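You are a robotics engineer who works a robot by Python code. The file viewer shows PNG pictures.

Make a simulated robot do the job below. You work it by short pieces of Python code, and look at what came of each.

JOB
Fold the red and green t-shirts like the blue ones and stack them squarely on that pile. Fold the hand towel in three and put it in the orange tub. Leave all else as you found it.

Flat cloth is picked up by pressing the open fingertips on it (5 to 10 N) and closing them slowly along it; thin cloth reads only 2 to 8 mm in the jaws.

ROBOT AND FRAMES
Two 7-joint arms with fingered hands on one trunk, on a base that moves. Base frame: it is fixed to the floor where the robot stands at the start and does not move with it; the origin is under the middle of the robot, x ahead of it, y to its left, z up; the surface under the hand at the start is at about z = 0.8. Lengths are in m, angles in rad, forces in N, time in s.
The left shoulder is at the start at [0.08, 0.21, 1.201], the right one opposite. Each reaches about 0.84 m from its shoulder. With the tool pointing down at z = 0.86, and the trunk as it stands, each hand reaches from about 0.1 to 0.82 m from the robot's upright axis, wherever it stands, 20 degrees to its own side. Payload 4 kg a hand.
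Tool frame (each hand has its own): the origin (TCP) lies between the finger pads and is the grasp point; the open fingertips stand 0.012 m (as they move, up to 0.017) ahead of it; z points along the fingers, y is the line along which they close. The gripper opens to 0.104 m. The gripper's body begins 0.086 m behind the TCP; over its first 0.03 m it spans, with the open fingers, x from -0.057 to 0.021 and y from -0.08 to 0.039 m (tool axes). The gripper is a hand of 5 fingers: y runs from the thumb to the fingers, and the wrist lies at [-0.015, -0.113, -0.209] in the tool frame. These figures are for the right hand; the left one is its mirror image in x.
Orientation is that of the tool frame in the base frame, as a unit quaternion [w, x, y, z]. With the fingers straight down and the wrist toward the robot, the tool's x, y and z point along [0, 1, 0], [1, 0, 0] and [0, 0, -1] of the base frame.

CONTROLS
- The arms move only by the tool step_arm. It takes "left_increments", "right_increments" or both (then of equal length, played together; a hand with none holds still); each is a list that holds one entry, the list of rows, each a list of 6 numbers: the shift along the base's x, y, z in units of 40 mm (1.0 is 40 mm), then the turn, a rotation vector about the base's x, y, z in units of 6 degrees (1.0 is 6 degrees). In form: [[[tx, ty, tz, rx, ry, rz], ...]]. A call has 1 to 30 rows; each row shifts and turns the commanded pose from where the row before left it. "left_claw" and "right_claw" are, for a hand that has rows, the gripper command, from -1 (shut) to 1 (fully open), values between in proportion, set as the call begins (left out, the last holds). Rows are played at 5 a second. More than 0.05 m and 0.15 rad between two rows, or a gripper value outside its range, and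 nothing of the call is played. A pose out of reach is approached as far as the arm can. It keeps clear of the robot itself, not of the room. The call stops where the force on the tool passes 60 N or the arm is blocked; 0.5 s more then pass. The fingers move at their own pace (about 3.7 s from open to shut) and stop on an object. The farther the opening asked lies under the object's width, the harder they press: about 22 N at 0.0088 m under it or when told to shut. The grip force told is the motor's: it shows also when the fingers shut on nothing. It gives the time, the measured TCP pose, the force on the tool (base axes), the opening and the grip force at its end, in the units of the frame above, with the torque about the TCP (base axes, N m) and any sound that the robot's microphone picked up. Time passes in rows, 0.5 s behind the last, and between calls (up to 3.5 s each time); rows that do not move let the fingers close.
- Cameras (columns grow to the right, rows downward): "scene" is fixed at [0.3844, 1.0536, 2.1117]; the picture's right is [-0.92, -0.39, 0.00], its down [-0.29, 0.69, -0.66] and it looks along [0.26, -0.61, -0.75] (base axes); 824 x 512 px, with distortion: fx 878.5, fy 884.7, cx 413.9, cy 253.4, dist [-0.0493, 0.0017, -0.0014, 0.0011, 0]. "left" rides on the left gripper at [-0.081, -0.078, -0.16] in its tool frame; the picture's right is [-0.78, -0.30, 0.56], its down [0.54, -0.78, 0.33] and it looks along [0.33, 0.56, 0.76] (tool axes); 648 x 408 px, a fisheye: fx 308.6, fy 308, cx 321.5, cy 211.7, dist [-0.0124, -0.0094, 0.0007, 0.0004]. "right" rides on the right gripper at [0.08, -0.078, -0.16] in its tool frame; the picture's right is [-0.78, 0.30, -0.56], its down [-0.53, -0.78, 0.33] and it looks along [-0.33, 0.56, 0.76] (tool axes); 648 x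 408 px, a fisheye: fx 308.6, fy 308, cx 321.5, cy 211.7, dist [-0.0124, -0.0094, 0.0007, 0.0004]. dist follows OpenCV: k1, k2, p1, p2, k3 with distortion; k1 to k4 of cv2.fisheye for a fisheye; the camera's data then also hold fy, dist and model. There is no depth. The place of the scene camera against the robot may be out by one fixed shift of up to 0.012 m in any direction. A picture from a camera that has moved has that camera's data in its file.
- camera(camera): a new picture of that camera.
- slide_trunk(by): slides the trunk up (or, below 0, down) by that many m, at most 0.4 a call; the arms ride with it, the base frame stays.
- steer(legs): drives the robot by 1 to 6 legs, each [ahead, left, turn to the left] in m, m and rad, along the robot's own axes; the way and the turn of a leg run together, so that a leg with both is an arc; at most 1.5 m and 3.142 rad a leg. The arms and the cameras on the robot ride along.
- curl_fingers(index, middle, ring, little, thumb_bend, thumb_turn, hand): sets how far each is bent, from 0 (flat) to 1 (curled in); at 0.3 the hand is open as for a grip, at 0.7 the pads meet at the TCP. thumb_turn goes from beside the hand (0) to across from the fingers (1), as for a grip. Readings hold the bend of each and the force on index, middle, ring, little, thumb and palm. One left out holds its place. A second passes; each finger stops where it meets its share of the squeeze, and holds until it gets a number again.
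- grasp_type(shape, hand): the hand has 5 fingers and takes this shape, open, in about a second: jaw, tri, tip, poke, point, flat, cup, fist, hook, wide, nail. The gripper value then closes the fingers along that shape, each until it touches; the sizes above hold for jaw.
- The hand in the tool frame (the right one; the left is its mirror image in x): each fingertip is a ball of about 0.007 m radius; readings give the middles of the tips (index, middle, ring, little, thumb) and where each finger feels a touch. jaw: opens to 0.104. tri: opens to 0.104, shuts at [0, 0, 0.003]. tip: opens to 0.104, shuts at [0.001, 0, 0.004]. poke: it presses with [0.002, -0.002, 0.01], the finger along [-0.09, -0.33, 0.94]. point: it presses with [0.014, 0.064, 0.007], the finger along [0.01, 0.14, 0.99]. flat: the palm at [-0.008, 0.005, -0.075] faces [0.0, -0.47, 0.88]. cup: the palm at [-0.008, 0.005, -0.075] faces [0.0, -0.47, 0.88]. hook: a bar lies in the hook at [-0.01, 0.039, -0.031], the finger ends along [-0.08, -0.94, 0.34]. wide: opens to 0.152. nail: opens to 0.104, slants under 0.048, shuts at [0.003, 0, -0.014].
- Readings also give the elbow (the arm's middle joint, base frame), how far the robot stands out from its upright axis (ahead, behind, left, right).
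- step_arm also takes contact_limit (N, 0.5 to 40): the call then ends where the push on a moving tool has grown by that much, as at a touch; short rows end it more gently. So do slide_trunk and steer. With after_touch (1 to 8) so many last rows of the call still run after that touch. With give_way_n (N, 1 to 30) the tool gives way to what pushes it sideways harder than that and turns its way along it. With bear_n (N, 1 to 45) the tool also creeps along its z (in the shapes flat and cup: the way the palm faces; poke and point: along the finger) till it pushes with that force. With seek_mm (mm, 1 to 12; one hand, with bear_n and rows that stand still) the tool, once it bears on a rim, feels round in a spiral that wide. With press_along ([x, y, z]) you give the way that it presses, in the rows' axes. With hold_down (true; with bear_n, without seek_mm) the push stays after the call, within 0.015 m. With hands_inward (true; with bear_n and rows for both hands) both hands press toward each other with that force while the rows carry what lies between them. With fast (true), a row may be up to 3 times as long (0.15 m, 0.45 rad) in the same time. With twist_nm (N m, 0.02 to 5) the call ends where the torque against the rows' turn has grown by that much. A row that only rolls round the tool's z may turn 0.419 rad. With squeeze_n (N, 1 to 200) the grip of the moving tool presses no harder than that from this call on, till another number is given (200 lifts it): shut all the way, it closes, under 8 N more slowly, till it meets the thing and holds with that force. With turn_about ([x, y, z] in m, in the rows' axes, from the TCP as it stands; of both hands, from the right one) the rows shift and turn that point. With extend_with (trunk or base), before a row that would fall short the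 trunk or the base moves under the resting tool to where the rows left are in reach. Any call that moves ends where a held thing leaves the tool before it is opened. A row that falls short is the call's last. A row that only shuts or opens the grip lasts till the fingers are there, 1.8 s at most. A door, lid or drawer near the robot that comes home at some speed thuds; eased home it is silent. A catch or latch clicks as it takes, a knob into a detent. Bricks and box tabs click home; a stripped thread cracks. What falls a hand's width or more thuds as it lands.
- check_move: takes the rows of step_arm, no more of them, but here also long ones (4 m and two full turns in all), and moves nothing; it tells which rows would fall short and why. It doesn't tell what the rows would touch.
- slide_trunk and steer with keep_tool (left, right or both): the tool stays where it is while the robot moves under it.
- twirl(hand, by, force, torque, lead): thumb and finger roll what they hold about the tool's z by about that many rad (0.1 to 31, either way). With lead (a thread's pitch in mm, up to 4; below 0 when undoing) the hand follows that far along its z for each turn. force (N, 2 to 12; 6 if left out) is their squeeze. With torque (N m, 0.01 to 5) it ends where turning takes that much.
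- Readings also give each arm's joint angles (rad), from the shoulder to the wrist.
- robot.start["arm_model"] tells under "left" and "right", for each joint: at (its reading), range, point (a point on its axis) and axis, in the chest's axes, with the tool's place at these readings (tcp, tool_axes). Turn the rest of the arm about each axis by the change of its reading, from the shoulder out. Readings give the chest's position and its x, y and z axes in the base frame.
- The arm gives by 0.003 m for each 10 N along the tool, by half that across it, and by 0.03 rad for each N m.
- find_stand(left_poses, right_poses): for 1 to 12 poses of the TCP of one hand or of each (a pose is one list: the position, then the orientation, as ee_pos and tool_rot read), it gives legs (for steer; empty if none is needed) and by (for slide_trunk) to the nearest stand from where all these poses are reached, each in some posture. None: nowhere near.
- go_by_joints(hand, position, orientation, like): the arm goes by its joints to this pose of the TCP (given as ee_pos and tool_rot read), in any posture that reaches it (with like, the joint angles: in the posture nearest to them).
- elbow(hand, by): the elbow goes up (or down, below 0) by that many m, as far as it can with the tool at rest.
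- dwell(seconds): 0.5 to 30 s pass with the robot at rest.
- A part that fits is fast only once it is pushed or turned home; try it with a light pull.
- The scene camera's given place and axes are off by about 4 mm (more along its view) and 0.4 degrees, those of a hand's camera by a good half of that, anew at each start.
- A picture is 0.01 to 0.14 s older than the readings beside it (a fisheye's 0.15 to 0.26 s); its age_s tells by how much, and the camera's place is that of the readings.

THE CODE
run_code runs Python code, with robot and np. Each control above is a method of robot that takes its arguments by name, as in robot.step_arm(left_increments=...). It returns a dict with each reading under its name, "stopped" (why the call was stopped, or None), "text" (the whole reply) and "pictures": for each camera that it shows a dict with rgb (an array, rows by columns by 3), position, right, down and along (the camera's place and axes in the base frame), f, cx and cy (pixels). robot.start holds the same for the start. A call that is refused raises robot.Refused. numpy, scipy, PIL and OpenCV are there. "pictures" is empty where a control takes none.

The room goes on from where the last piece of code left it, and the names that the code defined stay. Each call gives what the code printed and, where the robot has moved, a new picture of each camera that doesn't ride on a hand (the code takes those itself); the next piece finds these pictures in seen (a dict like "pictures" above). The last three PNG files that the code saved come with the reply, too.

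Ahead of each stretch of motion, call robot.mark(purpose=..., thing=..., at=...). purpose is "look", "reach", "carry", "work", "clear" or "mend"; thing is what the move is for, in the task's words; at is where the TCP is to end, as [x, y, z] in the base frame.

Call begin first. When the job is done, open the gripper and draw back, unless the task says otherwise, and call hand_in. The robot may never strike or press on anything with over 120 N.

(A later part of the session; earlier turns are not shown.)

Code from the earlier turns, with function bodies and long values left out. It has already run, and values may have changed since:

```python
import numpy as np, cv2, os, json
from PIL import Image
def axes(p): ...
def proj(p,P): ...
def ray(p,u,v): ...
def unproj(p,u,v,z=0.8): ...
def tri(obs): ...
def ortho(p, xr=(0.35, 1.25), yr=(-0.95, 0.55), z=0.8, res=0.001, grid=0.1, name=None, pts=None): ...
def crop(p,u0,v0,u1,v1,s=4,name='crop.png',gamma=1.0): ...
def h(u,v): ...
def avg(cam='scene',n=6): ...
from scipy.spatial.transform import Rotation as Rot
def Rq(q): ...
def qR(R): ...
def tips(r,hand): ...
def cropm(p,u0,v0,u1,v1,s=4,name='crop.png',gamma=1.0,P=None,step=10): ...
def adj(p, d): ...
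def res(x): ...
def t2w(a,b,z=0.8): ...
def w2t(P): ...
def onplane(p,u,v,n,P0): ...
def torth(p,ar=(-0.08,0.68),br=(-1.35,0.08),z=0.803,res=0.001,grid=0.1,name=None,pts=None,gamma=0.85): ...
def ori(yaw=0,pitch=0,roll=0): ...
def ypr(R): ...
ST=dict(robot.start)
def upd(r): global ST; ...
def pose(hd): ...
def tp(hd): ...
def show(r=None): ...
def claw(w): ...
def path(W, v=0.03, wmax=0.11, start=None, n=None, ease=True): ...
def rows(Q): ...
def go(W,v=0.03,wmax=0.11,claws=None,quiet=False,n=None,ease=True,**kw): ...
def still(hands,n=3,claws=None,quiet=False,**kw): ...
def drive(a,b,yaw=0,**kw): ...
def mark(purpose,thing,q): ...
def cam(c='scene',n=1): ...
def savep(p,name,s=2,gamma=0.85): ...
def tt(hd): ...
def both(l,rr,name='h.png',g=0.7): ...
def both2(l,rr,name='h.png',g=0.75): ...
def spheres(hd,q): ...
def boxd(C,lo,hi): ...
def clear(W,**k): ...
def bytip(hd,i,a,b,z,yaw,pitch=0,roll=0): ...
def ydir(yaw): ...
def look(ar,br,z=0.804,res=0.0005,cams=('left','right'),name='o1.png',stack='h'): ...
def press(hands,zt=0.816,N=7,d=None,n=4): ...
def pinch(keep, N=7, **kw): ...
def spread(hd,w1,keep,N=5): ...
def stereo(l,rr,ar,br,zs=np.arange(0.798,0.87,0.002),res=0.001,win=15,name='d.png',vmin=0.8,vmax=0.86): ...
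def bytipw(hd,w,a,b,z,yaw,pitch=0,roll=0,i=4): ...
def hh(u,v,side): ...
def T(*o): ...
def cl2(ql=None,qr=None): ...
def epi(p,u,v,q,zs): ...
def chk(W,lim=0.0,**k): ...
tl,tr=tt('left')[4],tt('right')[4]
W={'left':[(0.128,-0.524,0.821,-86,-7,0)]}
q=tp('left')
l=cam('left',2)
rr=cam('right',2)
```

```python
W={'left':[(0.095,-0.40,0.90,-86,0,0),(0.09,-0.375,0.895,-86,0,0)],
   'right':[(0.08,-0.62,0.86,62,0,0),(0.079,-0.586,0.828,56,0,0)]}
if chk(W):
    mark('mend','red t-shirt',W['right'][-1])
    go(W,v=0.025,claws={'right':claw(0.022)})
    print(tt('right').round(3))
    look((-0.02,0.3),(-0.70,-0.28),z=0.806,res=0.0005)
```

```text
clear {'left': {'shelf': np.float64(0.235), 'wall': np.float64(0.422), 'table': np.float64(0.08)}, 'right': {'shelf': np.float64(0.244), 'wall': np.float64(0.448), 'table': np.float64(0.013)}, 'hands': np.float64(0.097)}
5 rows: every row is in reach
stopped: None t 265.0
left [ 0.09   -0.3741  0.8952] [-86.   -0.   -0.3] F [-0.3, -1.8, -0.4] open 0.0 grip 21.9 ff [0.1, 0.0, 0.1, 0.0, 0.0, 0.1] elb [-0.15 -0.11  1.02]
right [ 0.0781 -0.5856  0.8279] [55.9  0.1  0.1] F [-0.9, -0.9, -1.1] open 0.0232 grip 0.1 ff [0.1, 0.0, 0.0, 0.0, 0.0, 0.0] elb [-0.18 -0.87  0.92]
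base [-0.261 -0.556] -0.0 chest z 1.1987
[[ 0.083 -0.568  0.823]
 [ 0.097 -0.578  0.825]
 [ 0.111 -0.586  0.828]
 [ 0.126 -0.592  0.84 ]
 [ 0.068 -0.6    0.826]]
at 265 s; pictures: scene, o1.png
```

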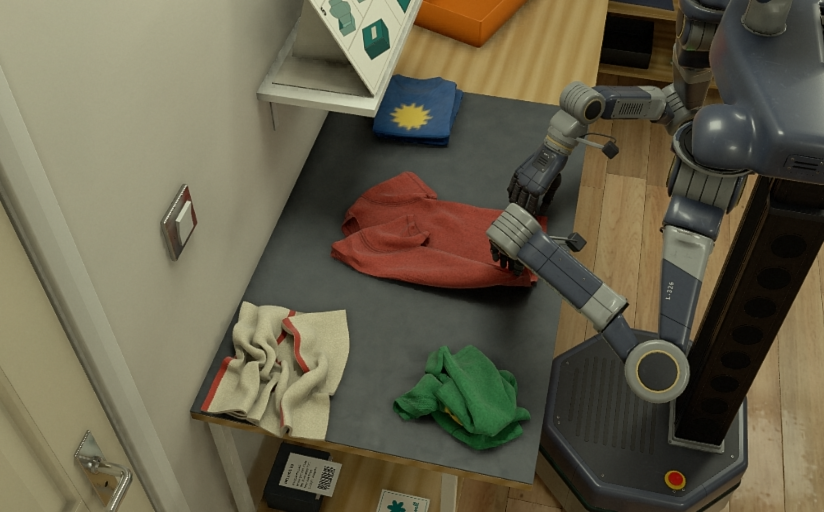

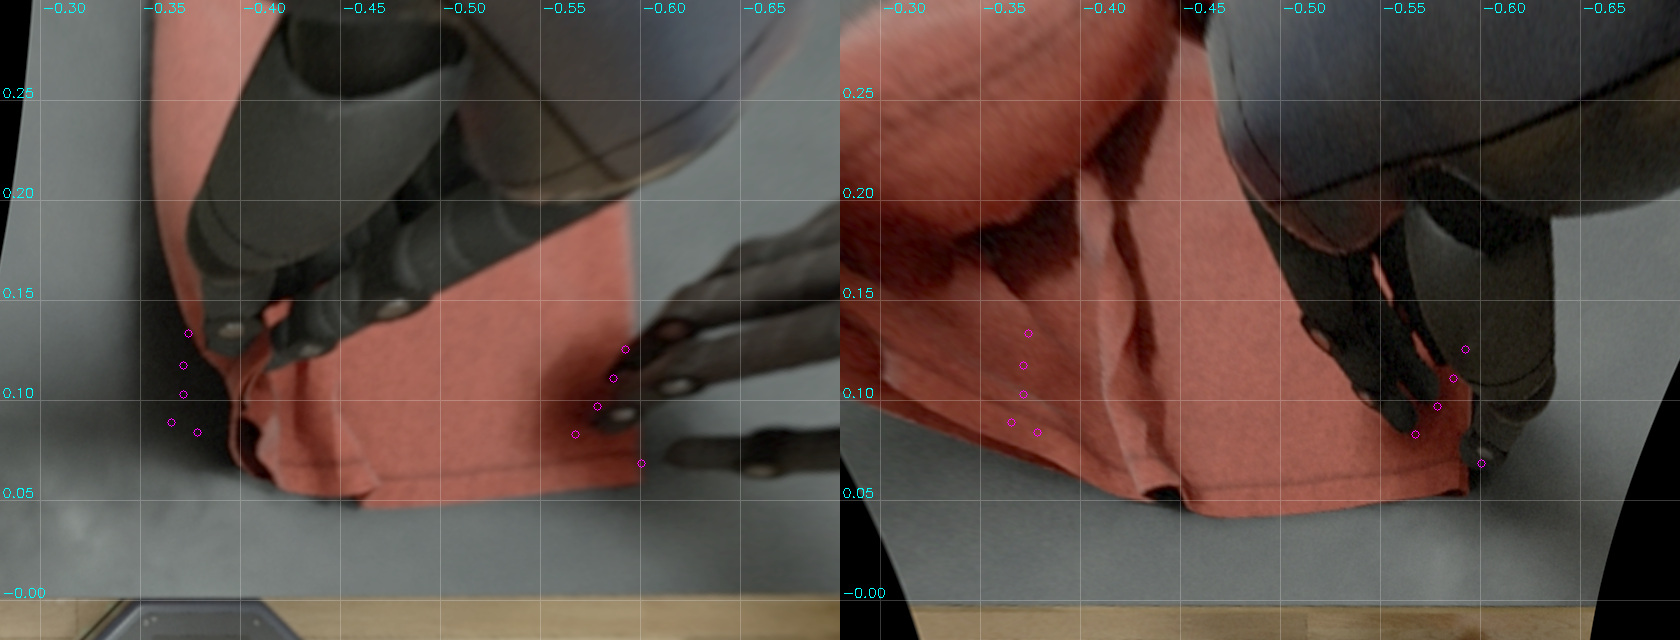

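```python
r=press(['right'],zt=0.813,N=6,d={'right':(-0.006,0.008)})
r=pinch({'right':+1},N=6)
qr=tp('right')
W={'left':[(0.075,-0.33,0.872,-86,0,0),(0.068,qr[1]+0.275,0.848,-86,0,0)],
   'right':[(qr[0],qr[1],0.82,56,0,0),(qr[0],qr[1],0.822,56,0,0)]}
if chk(W):
    mark('mend','red t-shirt',W['left'][-1])
    go(W,v=0.02)
    l=cam('left',2); rr=cam('right',2); s=cam('scene',2); both2(l,rr)
    torth(s,ar=(-0.02,0.52),br=(-0.74,-0.22),z=0.806,res=0.0005,grid=0.05,gamma=0.7,name='o2.png');
```

```text
stopped: None t 268.8
left [ 0.0901 -0.3743  0.8953] [-86.   -0.   -0.3] F [-0.8, -0.8, -0.6] open 0.0 grip 21.6 ff [0.1, 0.1, 0.1, 0.0, 0.0, 0.0] elb [-0.15 -0.11  1.02]
right [ 0.0778 -0.5689  0.8127] [55.9  0.3  0.2] F [-1.2, 0.0, 4.4] open 0.0 grip 22.5 ff [0.0, 0.0, 0.0, 0.0, 0.1, 0.1] elb [-0.18 -0.87  0.92]
base [-0.261 -0.556] -0.0 chest z 1.1987
clear {'left': {'shelf': np.float64(0.267), 'wall': np.float64(0.437), 'table': np.float64(0.033)}, 'right': {'shelf': np.float64(0.294), 'wall': np.float64(0.452), 'table': np.float64(-0.002)}, 'hands': np.float64(0.094)}
4 rows: every row is in reach
stopped: None t 271.6
left [ 0.0679 -0.2951  0.8473] [-86.1  -0.1   0.1] F [-0.4, -0.7, 0.1] open 0.0 grip 22.3 ff [0.1, 0.0, 0.0, 0.0, 0.0, 0.0] elb [-0.22 -0.12  1.01]
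right [ 0.0781 -0.5695  0.8207] [55.9 -0.1 -0.2] F [-1.2, 0.8, 0.4] open 0.0 grip 3.3 ff [0.0, 0.1, 0.0, 0.0, 0.1, 0.1] elb [-0.18 -0.86  0.91]
base [-0.261 -0.556] -0.0 chest z 1.1991
at 272 s; pictures: scene, h.png, o2.png
```

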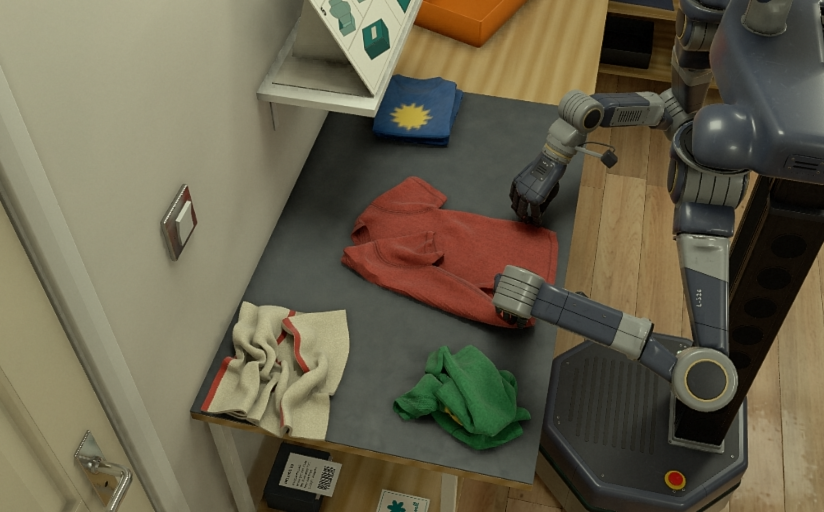

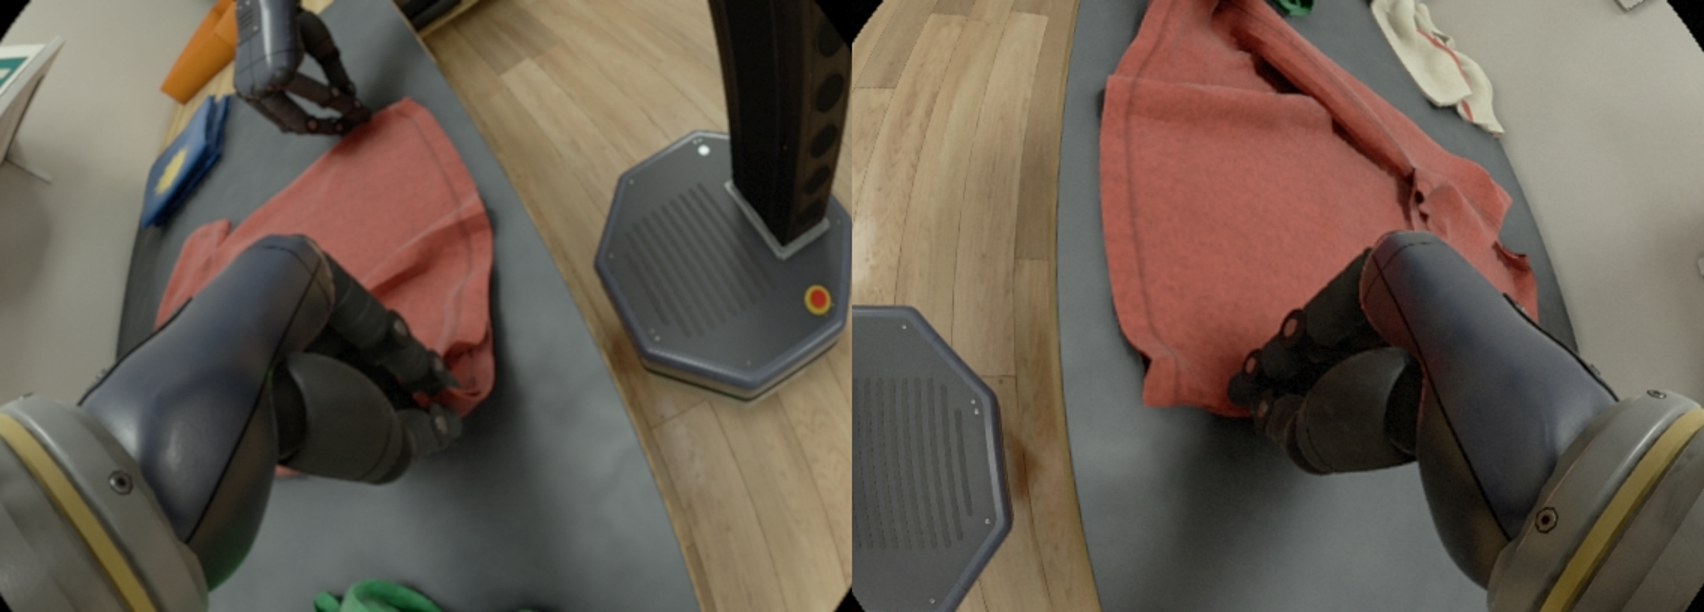

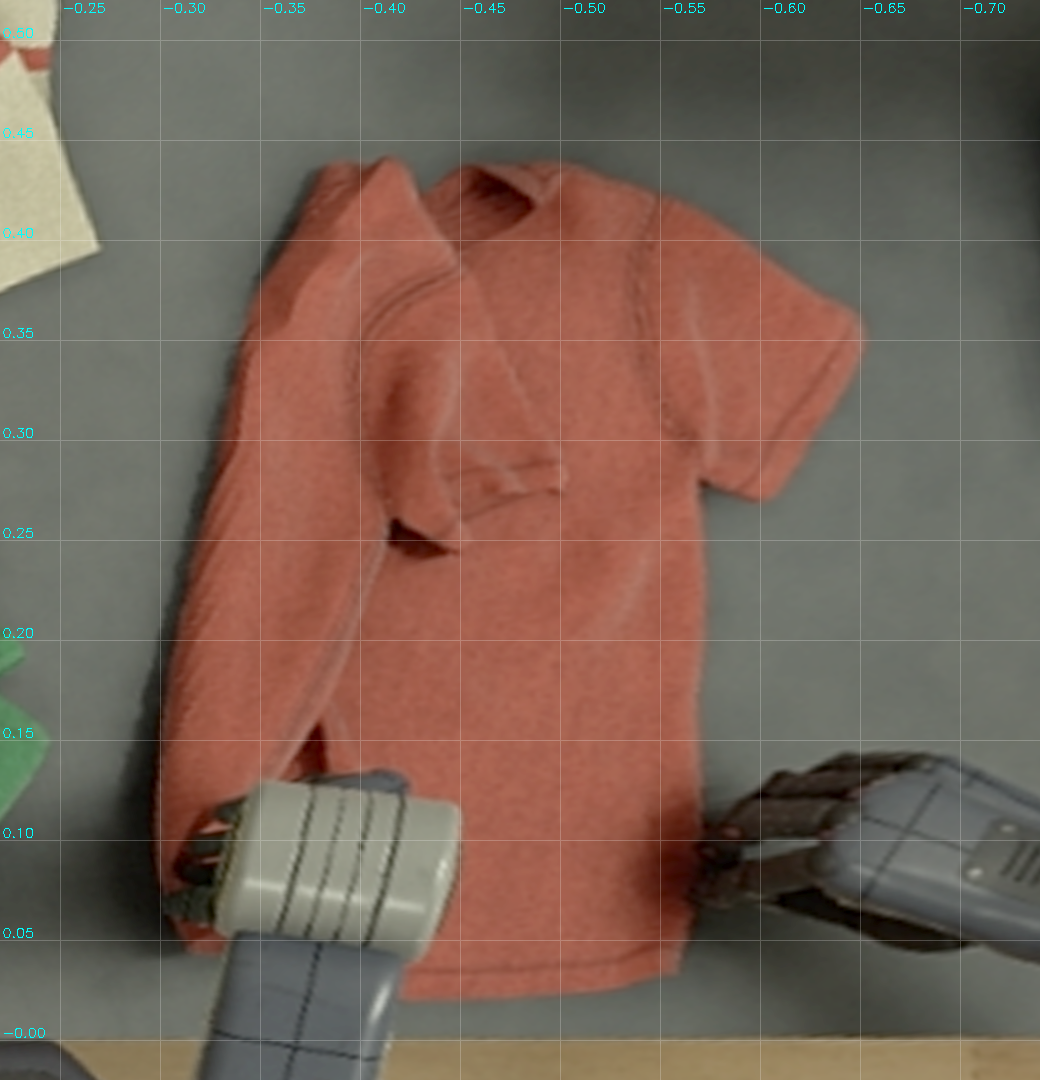

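```python
mark('mend','red t-shirt',(0.055,-0.262,0.85))
go({'right':[(0.068,-0.556,0.828,56,0,0),(0.06,-0.545,0.813,56,0,0)]},v=0.015,quiet=True)
go({'left':[(0.052,-0.262,0.85,-86,0,0)]},v=0.012)
l=cam('left',2); rr=cam('right',2); s=cam('scene',2); both2(l,rr)
torth(s,ar=(-0.02,0.52),br=(-0.74,-0.22),z=0.806,res=0.0005,grid=0.05,gamma=0.7,name='o2.png');
```

```text
stopped: None t 274.2
left [ 0.052  -0.2619  0.8502] [-86.1   0.    0.2] F [0.7, -0.8, -1.3] open 0.0 grip 21.8 ff [0.0, 0.0, 0.1, 0.0, 0.1, 0.1] elb [-0.24 -0.11  1.02]
right [ 0.0591 -0.5448  0.8134] [55.9 -0.1 -0.2] F [0.9, 1.7, 2.4] open 0.0 grip 22.1 ff [0.0, 0.0, 0.0, 0.0, 0.1, 0.0] elb [-0.17 -0.86  0.91]
base [-0.261 -0.556] -0.0 chest z 1.1989
at 277 s; pictures: scene, h.png, o2.png
```

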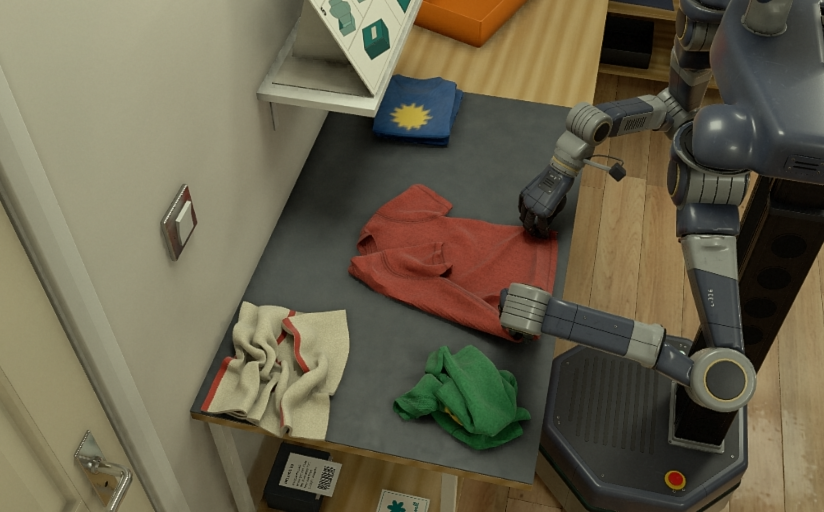

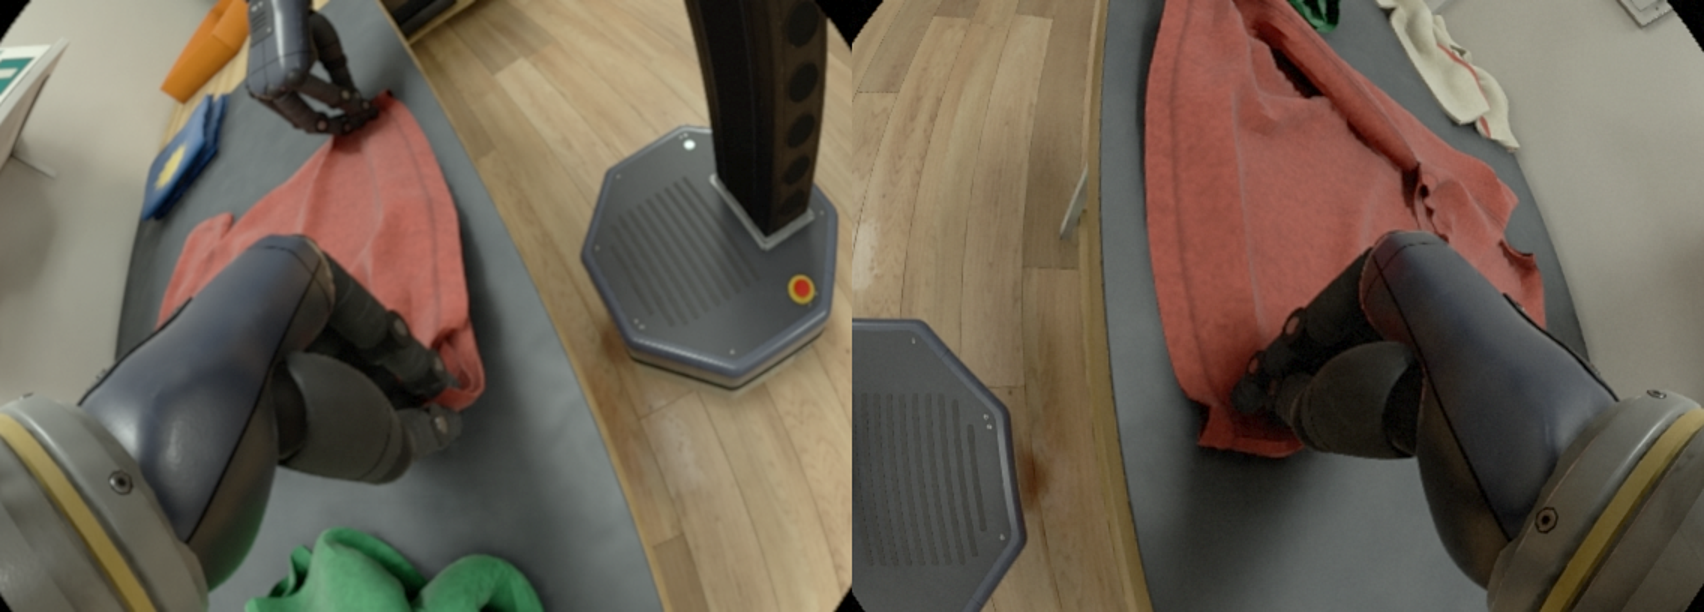

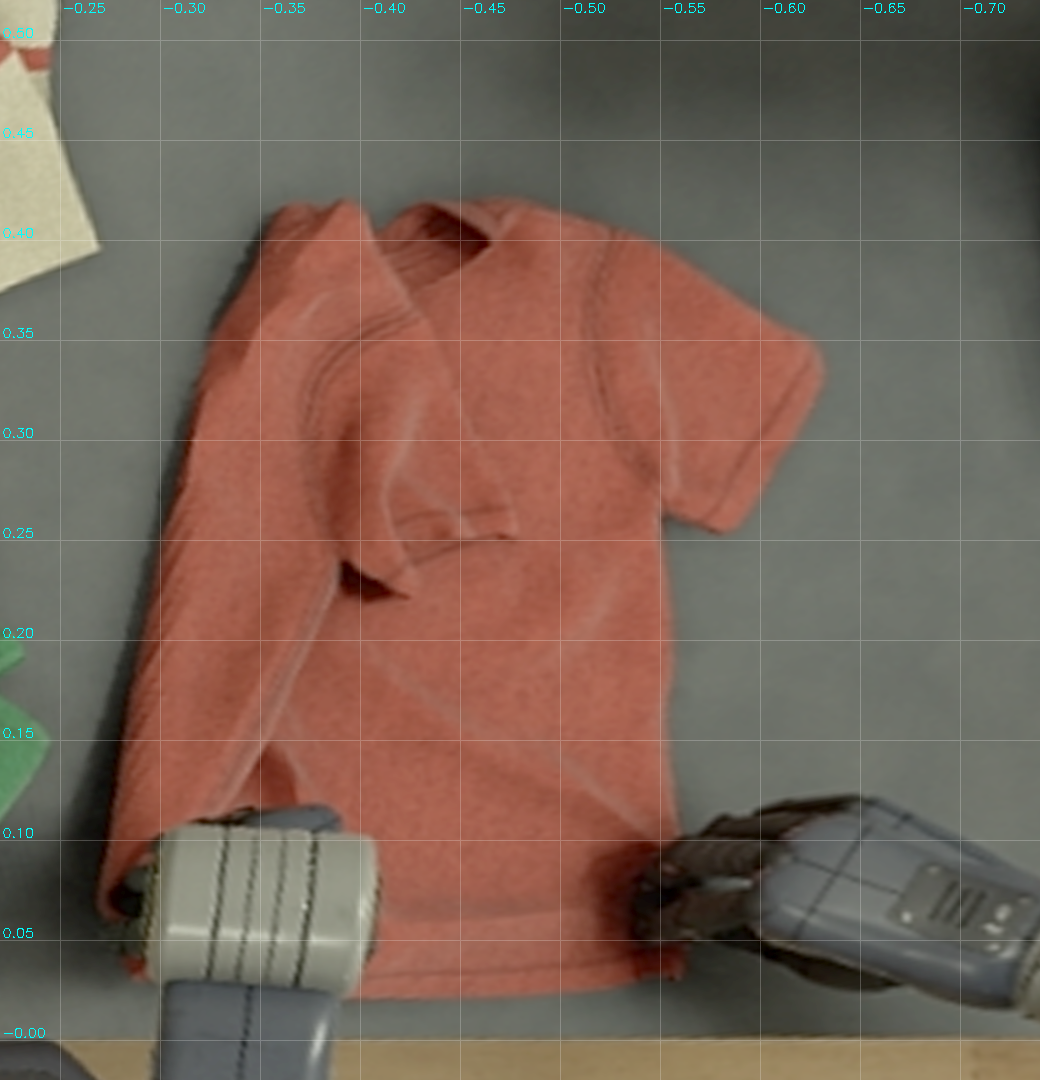

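```python
W={'right':[(0.075,-0.545,0.85,56,0,0),(0.19,-0.50,0.872,58,-3,0),(0.262,-0.459,0.84,60,-6,0)],
   'left':[(0.053,-0.268,0.852,-86,0,0),(0.055,-0.273,0.854,-86,0,0),(0.056,-0.275,0.855,-86,0,0)]}
if chk(W):
    mark('mend','red t-shirt',W['right'][-1])
    go({h:W[h][:1] for h in W},n=2,ease=False,quiet=True)
    go({h:W[h][1:] for h in W},v=0.028,claws={'right':claw(0.03)})
    print(tt('right').round(3))
    look((0.15,0.45),(-0.60,-0.28),z=0.812,res=0.0004)
```

```text
clear {'right': {'shelf': np.float64(0.089), 'wall': np.float64(0.266), 'table': np.float64(-0.002)}, 'left': {'shelf': np.float64(0.352), 'wall': np.float64(0.472), 'table': np.float64(0.035)}, 'hands': np.float64(0.148)}
10 rows: every row is in reach
stopped: None t 282.5
left [ 0.0549 -0.2742  0.8548] [-86.1   0.4  -0.2] F [-1.5, -0.1, -0.2] open 0.0 grip 21.9 ff [0.1, 0.0, 0.1, 0.0, 0.0, 0.1] elb [-0.23 -0.11  1.02]
right [ 0.211  -0.4882  0.8684] [58.4 -4.1  0.1] F [-0.1, -0.2, -0.2] open 0.0291 grip 0.1 ff [0.0, 0.0, 0.1, 0.0, 0.0, 0.0] elb [-0.12 -0.5   1.08]
base [-0.261 -0.556] -0.0 chest z 1.1995
[[ 0.216 -0.466  0.863]
 [ 0.232 -0.476  0.864]
 [ 0.247 -0.484  0.867]
 [ 0.26  -0.488  0.879]
 [ 0.199 -0.508  0.867]]
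at 283 s; pictures: scene, o1.png
```

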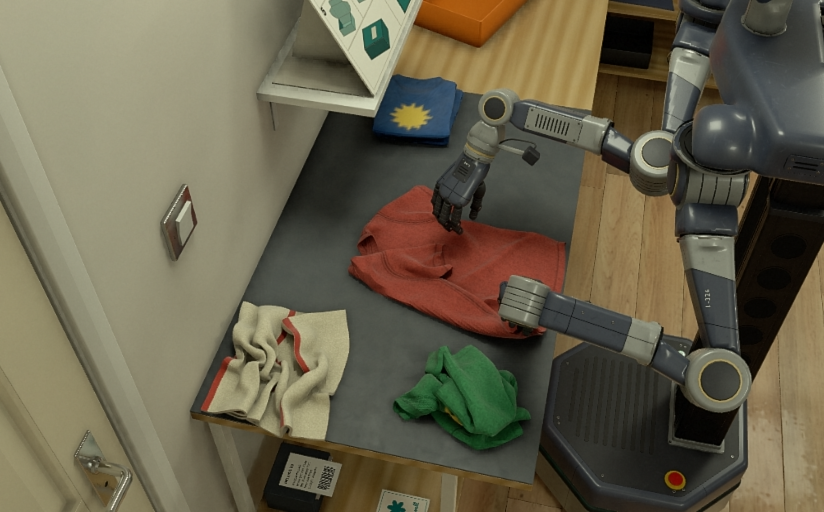

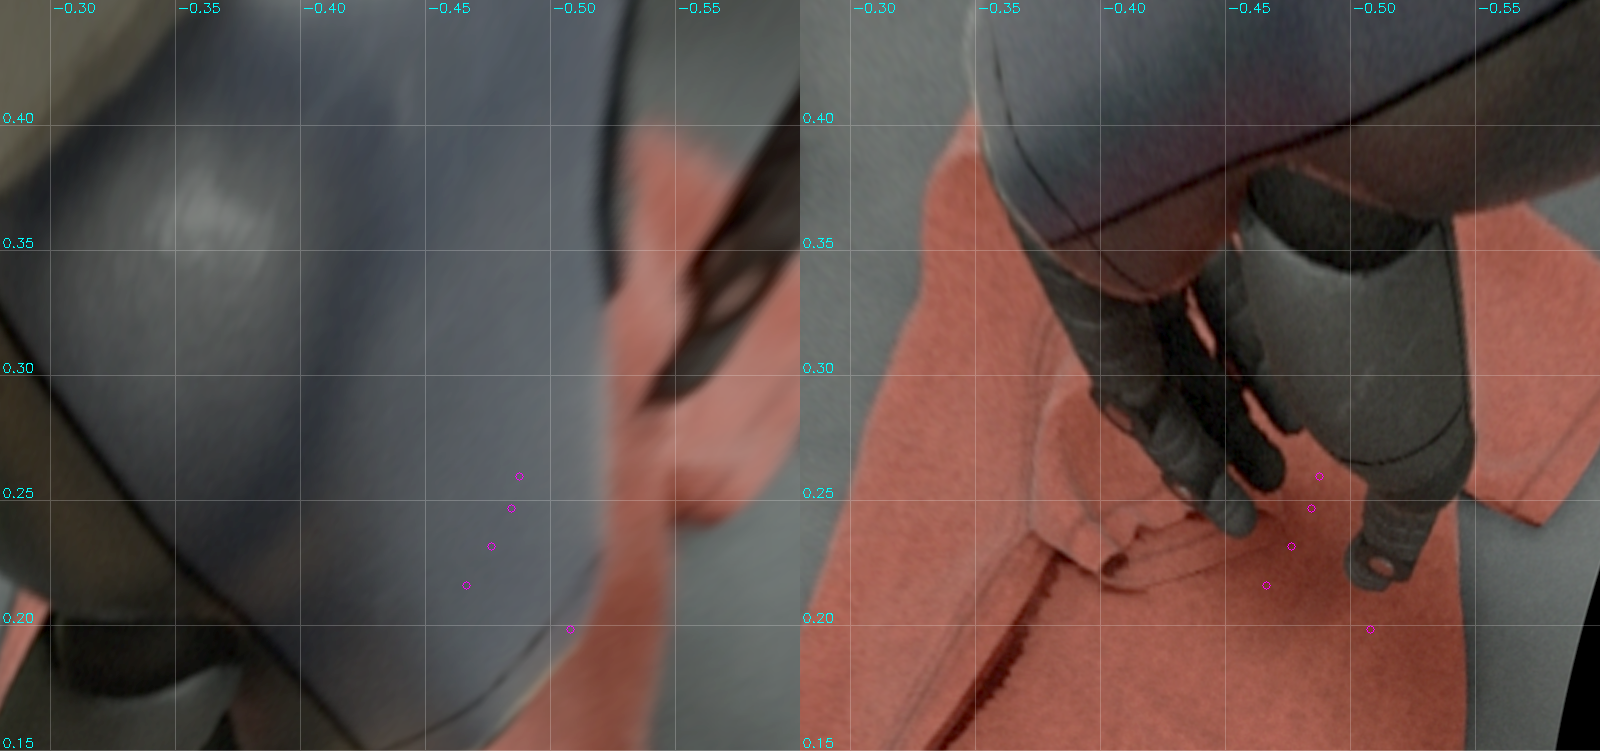

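```python
print(ST['text'] if 'text' in ST else list(ST.keys()))
am=robot.start['arm_model']
print(am['right'] if isinstance(am['right'],(list,dict)) else None)
```

```text
t: 282.5
left_ee_pos: [0.58, 0.0982, 0.8548]
left_tool_rot: [0.004, 0.993, 0.12, -0.001]
left_wrist_force: [-1.5, -0.1, -0.2]
left_moment: [-0.05, -0.05, 0.09]
left_opening: 0.0
left_grip_force: 21.9
left_shape: jaw
left_bend: [0.69, 0.72, 0.72, 0.72, 0.7, 1.0]
left_finger forces: [0.1, 0.0, 0.1, 0.0, 0.0, 0.1]
left_fingertips: [[-0.006, 0.0038, 0.0041], [0.0132, -0.0019, 0.0019], [0.0277, -0.0005, 0.0005], [0.0433, 0.003, -0.0115], [-0.0002, -0.0087, 0.0031]]
left_joint angles: [1.717, 0.93, -1.639, 1.834, 1.574, -1.552, -1.368]
left_elbow: [0.269, 0.207, 1.021]
right_ee_pos: [0.7705, -0.0859, 0.8684]
right_tool_rot: [-0.008, 0.188, 0.981, -0.035]
right_wrist_force: [-0.1, -0.2, -0.2]
right_moment: [-0.03, -0.15, -0.08]
right_opening: 0.0291
right_grip_force: 0.1
right_shape: jaw
right_bend: [0.59, 0.59, 0.59, 0.58, 0.58, 1.0]
right_finger forces: [0.0, 0.0, 0.1, 0.0, 0.0, 0.0]
right_fingertips: [[0.0071, 0.0217, 0.0039], [-0.0115, 0.0212, 0.003], [-0.0283, 0.022, 0.0002], [-0.0411, 0.0251, -0.0122], [0.0003, -0.0232, 0.0034]]
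right_joint angles: [1.861, -1.159, -1.599, 1.501, -0.606, -1.389, -1.286]
right_elbow: [0.448, -0.154, 1.079]
right hand out of reach, approached as far as the arm can: row 7 (row 7: joint 1, 2 at its end (1 is at the shoulder); short by 0.02 m and 0.017 rad)
left joints allow a turn about the tool's z of: [2.618, -0.873]
right joints allow a turn about the tool's z of: [2.094, 0.0]
trunk travel left (down, up): [-0.574, 0.266]
robot x, y, heading: [0.3169, -0.2339, 0.172]
stands out: [0.54, 0.27, 0.51, 0.29]
chest position: [0.3228, -0.2339, 1.1995]
chest axes: [[0.9851, 0.1719, -0.0015], [-0.1719, 0.9851, -0.0015], [0.0013, 0.0018, 1.0]]
{'at': [-0.05777, 0.76847, -0.04398, 1.66679, -0.03089, -1.79001, 0.08273], 'range': [[-1.8675, 1.8675], [-1.15192, 2.16421], [-2.56563, 2.56563], [0.03491, 2.56563], [-2.86234, 2.86234], [-2.00713, 2.00713], [-3.00197, 3.00197]], 'point': [[0.0769, -0.2108, 0.0702], [0.0771, -0.2108, 0.0002], [0.1397, -0.2071, -0.0644], [0.2715, -0.2003, -0.229], [0.318, -0.1935, -0.1429], [0.4492, -0.177, 0.0125], [0.4915, -0.1771, -0.0433]], 'axis': [[0.0024, 0.0006, -1.0], [0.0578, -0.9983, -0.0005], [0.6956, 0.0406, -0.7173], [0.0892, -0.9956, 0.0301], [0.643, 0.0807, 0.7616], [0.0657, -0.9966, 0.0501], [0.605, -0.0002, -0.7962]], 'slides': [False, False, False, False, False, False, False], 'tcp': [0.5635, -0.1621, -0.1963], 'tool_axes': [[0.0001, 1.0, -0.0001], [1.0, -0.0001, 0.004], [0.004, -0.0001, -1.0]]}
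at 283 s; pictures: none, as the robot has not moved
```

```python
from scipy.optimize import least_squares
def fk(hd,q,chest=None):
    m=am[hd]; pos,ax=chest or (np.array(ST['chest position']),np.array(ST['chest axes']))
    R=np.eye(3); t=np.zeros(3); pts=[]
    for i in range(7):
        p=np.array(m['point'][i]); a=np.array(m['axis'][i]); a=a/np.linalg.norm(a)
        pts.append(R@p+t); Ri=Rot.from_rotvec(a*(q[i]-m['at'][i])).as_matrix()
        t=R@(p-Ri@p)+t; R=R@Ri
    P=R@np.array(m['tcp'])+t; A=R@np.array(m['tool_axes']).T
    return pos+ax.T@P, Rot.from_matrix(ax.T@A), np.array([pos+ax.T@x for x in pts])
for hd in('left','right'):
    P,R_,pts=fk(hd,ST[hd+'_joint angles']); print(P-pose(hd)[0],(R_*pose(hd)[1].inv()).magnitude(),pts[3]-ST[hd+'_elbow'])
def ik(hd,q6,q0,fix=None,chest=None):
    Pt=t2w(*q6[:3]); Rt=ori(*q6[3:]); rg=np.array(am[hd]['range'])
    def f(q):
        P,R_,_=fk(hd,q,chest); e=np.r_[(P-Pt)*10,(R_*Rt.inv()).as_rotvec(),(q-q0)*0.002]
        if fix: e=np.r_[e,q[fix[0]]-fix[1]]
        return e
    r=least_squares(f,np.clip(q0,rg[:,0]+1e-3,rg[:,1]-1e-3),bounds=(rg[:,0],rg[:,1])); return r.x,np.linalg.norm(r.fun[:6])
q0=np.array(am['right']['at'])
for j1 in(-0.8,-0.4,0,0.4,0.8,1.2,1.6):
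    q,e=ik('right',(0.262,-0.459,0.87,60,-6,0),q0,fix=(0,j1)); print(j1,q.round(2),round(e,3),w2t(fk('right',q)[2][3]).round(2))
```

```text
[-0.00221324 -0.00116581  0.00061374] 0.0021268683953145997 [-0.00073934  0.00120477 -0.00001174]
[-0.00169622 -0.00073727  0.001943  ] 0.003918713798881015 [-0.00066551  0.00080415  0.00010494]
-0.8 [-0.8   0.81  0.55  1.17 -0.04 -1.48 -0.73] 0.0 [-0.04 -0.61  0.98]
-0.4 [-0.4   0.76 -0.18  1.17  0.37 -1.43 -0.45] 0.0 [-0.   -0.7   0.97]
0 [-0.    0.96 -1.    1.17  0.85 -1.22 -0.14] 0.0 [ 0.06 -0.78  1.02]
0.4 [ 0.22  1.23 -1.57  1.29  1.22 -0.81  0.06] 0.142 [ 0.09 -0.85  1.1 ]
0.8 [ 0.37  1.11 -1.57  1.41  1.12 -0.67  0.04] 0.33 [ 0.07 -0.88  1.07]
1.2 [ 0.52  0.95 -1.57  1.52  0.99 -0.55 -0.02] 0.528 [ 0.03 -0.91  1.03]
1.6 [ 1.84 -1.15 -1.65  1.37 -0.65 -1.13 -1.19] 0.221 [-0.12 -0.5   1.08]
at 283 s; pictures: none, as the robot has not moved
```

```python
qa=np.array(ST['right_joint angles'])
for tgt in [(0.25,-0.47,0.90,60,-6,0),(0.22,-0.50,0.96,60,0,0)]:
  for j1 in(-0.2,0.0):
    qb,e=ik('right',tgt,q0,fix=(0,j1)); print(tgt,qb.round(2),round(e,3))
    for u in np.linspace(0,1,6):
        P,R_,pts=fk('right',qa+(qb-qa)*u); print('  ',w2t(P).round(3),ypr(R_).round(0),w2t(pts[3]).round(2))
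```

```text
(0.25, -0.47, 0.9, 60, -6, 0) [-0.2   0.8  -0.49  1.29  0.55 -1.48 -0.3 ] 0.0
   [ 0.209 -0.489  0.87 ] [58. -4.  0.] [-0.12 -0.5   1.08]
   [ 0.029 -0.491  0.712] [ 68. -18.  14.] [-0.22 -0.56  0.99]
   [-0.038 -0.607  0.628] [ 69. -32.  17.] [-0.25 -0.68  0.92]
   [ 0.041 -0.697  0.631] [ 61. -37.   7.] [-0.19 -0.78  0.9 ]
   [ 0.185 -0.651  0.722] [ 54. -26.  -3.] [-0.08 -0.8   0.92]
   [ 0.25 -0.47  0.9 ] [60. -6. -0.] [ 0.02 -0.74  0.98]
(0.25, -0.47, 0.9, 60, -6, 0) [-0.    0.93 -0.88  1.29  0.79 -1.36 -0.14] 0.0
   [ 0.209 -0.489  0.87 ] [58. -4.  0.] [-0.12 -0.5   1.08]
   [ 0.056 -0.484  0.722] [ 66. -15.  11.] [-0.21 -0.57  0.98]
   [-0.004 -0.58   0.638] [ 66. -27.  13.] [-0.24 -0.69  0.92]
   [ 0.061 -0.661  0.637] [ 60. -31.   6.] [-0.18 -0.8   0.9 ]
   [ 0.189 -0.629  0.726] [ 55. -22.  -1.] [-0.06 -0.83  0.93]
   [ 0.25 -0.47  0.9 ] [60. -6. -0.] [ 0.05 -0.78  1.01]
(0.22, -0.5, 0.96, 60, 0, 0) [-0.2   0.72 -0.32  1.59  0.53 -1.66 -0.32] 0.0
   [ 0.209 -0.489  0.87 ] [58. -4.  0.] [-0.12 -0.5   1.08]
   [ 0.03  -0.503  0.722] [ 66. -18.  15.] [-0.22 -0.56  0.99]
   [-0.031 -0.62   0.655] [ 65. -32.  16.] [-0.26 -0.67  0.93]
   [ 0.047 -0.703  0.675] [ 56. -34.   6.] [-0.21 -0.77  0.9 ]
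   [ 0.174 -0.658  0.78 ] [ 52. -21.  -2.] [-0.1  -0.8   0.91]
   [ 0.22 -0.5   0.96] [60. -0. -0.] [ 0.   -0.74  0.96]
(0.22, -0.5, 0.96, 60, 0, 0) [-0.    0.79 -0.62  1.59  0.68 -1.57 -0.19] 0.0
   [ 0.209 -0.489  0.87 ] [58. -4.  0.] [-0.12 -0.5   1.08]
   [ 0.053 -0.499  0.731] [ 63. -16.  13.] [-0.22 -0.56  0.99]
   [-0.001 -0.6    0.665] [ 61. -27.  14.] [-0.25 -0.67  0.92]
   [ 0.065 -0.675  0.681] [ 54. -29.   6.] [-0.19 -0.78  0.9 ]
   [ 0.179 -0.64   0.784] [ 52. -18.  -1.] [-0.09 -0.82  0.92]
   [ 0.22 -0.5   0.96] [60.  0. -0.] [ 0.02 -0.78  0.98]
at 283 s; pictures: none, as the robot has not moved
```

```python
W={'right':[(0.10,-0.60,0.93,58,0,0)]}
if chk(W):
    mark('mend','red t-shirt',W['right'][-1])
    go(W,v=0.03)
qa=np.array(ST['right_joint angles']); print(qa)
for tgt in [(0.262,-0.459,0.90,60,-6,0),(0.22,-0.50,0.93,60,0,0)]:
  for j1 in(-0.1,):
    qb,e=ik('right',tgt,q0,fix=(0,j1)); print(tgt,qb.round(2),round(e,3))
    for u in np.linspace(0,1,6):
        P,R_,pts=fk('right',qa+(qb-qa)*u); print('  ',w2t(P).round(3),ypr(R_).round(0),w2t(pts[3]).round(2))
```

```text
clear {'right': {'shelf': np.float64(0.142), 'wall': np.float64(0.317), 'table': np.float64(0.053)}}
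7 rows: every row is in reach
stopped: None t 284.5
left [ 0.0553 -0.2737  0.8543] [-86.1   0.4  -0.2] F [-0.7, 0.2, 0.0] open 0.0 grip 22.3 ff [0.1, 0.0, 0.0, 0.1, 0.0, 0.0] elb [-0.23 -0.11  1.02]
right [ 0.0998 -0.5993  0.9299] [58.   0.1  0.1] F [-1.6, 0.2, 0.4] open 0.0298 grip 0.1 ff [0.1, 0.0, 0.0, 0.0, 0.1, 0.1] elb [-0.16 -0.53  1.02]
base [-0.261 -0.556] -0.0 chest z 1.1988
[ 1.724 -0.932 -1.618  2.171 -0.346 -1.916 -1.393]
(0.262, -0.459, 0.9, 60, -6, 0) [-0.1   0.92 -0.74  1.21  0.72 -1.38 -0.2 ] 0.0
   [ 0.097 -0.6    0.931] [58.  0.  0.] [-0.16 -0.53  1.02]
   [ 0.036 -0.583  0.819] [ 69. -13.   7.] [-0.23 -0.61  0.95]
   [ 0.02  -0.626  0.738] [ 73. -24.   8.] [-0.23 -0.73  0.91]
   [ 0.084 -0.66   0.716] [ 68. -29.   3.] [-0.15 -0.81  0.9 ]
   [ 0.194 -0.612  0.768] [ 62. -22.  -3.] [-0.04 -0.82  0.94]
   [ 0.262 -0.459  0.9  ] [60. -6. -0.] [ 0.05 -0.76  1.01]
(0.22, -0.5, 0.93, 60, 0, 0) [-0.1   0.68 -0.47  1.58  0.57 -1.56 -0.3 ] 0.0
   [ 0.097 -0.6    0.931] [58.  0.  0.] [-0.16 -0.53  1.02]
   [ 0.029 -0.595  0.832] [ 66. -12.   7.] [-0.23 -0.6   0.96]
   [ 0.013 -0.639  0.77 ] [ 67. -22.   8.] [-0.24 -0.7   0.91]
   [ 0.069 -0.67   0.76 ] [ 63. -25.   2.] [-0.19 -0.78  0.9 ]
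   [ 0.162 -0.628  0.812] [ 59. -17.  -3.] [-0.09 -0.8   0.91]
   [ 0.22 -0.5   0.93] [60. -0. -0.] [-0.   -0.76  0.95]
at 285 s; pictures: scene
```

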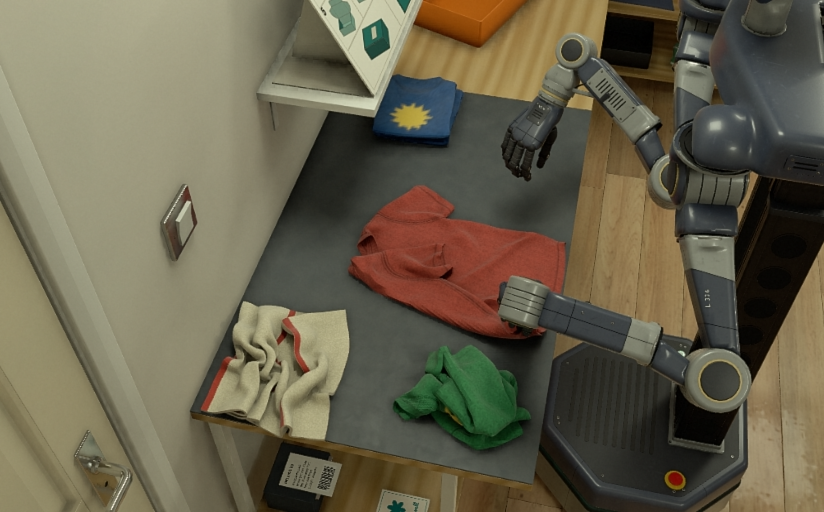

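```python
def quat(q6):
    x=ori(*q6[3:]).as_quat(); return [float(x[3]),float(x[0]),float(x[1]),float(x[2])]
def gbj(hd,q6,like):
    try:
        r=upd(robot.go_by_joints(hand=hd,position=[float(x) for x in t2w(*q6[:3])],orientation=quat(q6),like=[float(x) for x in like])); show(r); print(ST[hd+'_joint angles']); return r
    except robot.Refused as e: print('refused',e)
tgt=(0.245,-0.47,0.92,60,-3,0)
qb,e=ik('right',tgt,q0,fix=(0,-0.05)); print(qb.round(2))
mark('mend','red t-shirt',tgt)
r=gbj('right',tgt,qb)
```

```text
[-0.05  0.86 -0.71  1.37  0.7  -1.43 -0.19]
stopped: None t 289.0
left [ 0.0552 -0.2741  0.8541] [-86.1   0.4  -0.2] F [-0.8, -0.5, -0.8] open 0.0 grip 22.0 ff [0.0, 0.0, 0.0, 0.0, 0.0, 0.0] elb [-0.23 -0.11  1.02]
right [ 0.2451 -0.4697  0.92  ] [59.9 -3.3  0.2] F [-0.6, 1.1, -0.4] open 0.0298 grip 0.0 ff [0.1, 0.1, 0.1, 0.0, 0.0, 0.0] elb [ 0.04 -0.77  0.99]
base [-0.261 -0.556] -0.0 chest z 1.1986
[-0.058, 0.852, -0.703, 1.381, 0.686, -1.445, -0.18]
at 289 s; pictures: scene
```

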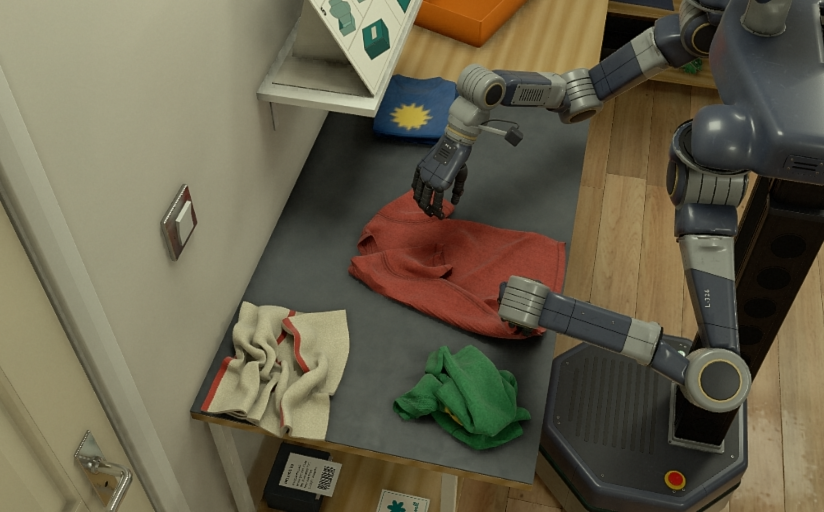

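```python
l=cam('left',2); rr=cam('right',2); s=cam('scene',2)
A=torth(s,ar=(-0.04,0.47),br=(-0.68,-0.22),z=0.807,res=0.0005,grid=0.05,gamma=0.7)
B=torth(rr,ar=(-0.04,0.47),br=(-0.68,-0.22),z=0.809,res=0.0005,grid=0.05,gamma=0.7)
Image.fromarray(np.hstack([A,B])).save('o1.png')
cropm(rr,200,200,480,408,5,'c1.png',0.7);
```

```text
at 289 s; pictures: o1.png, c1.png
```

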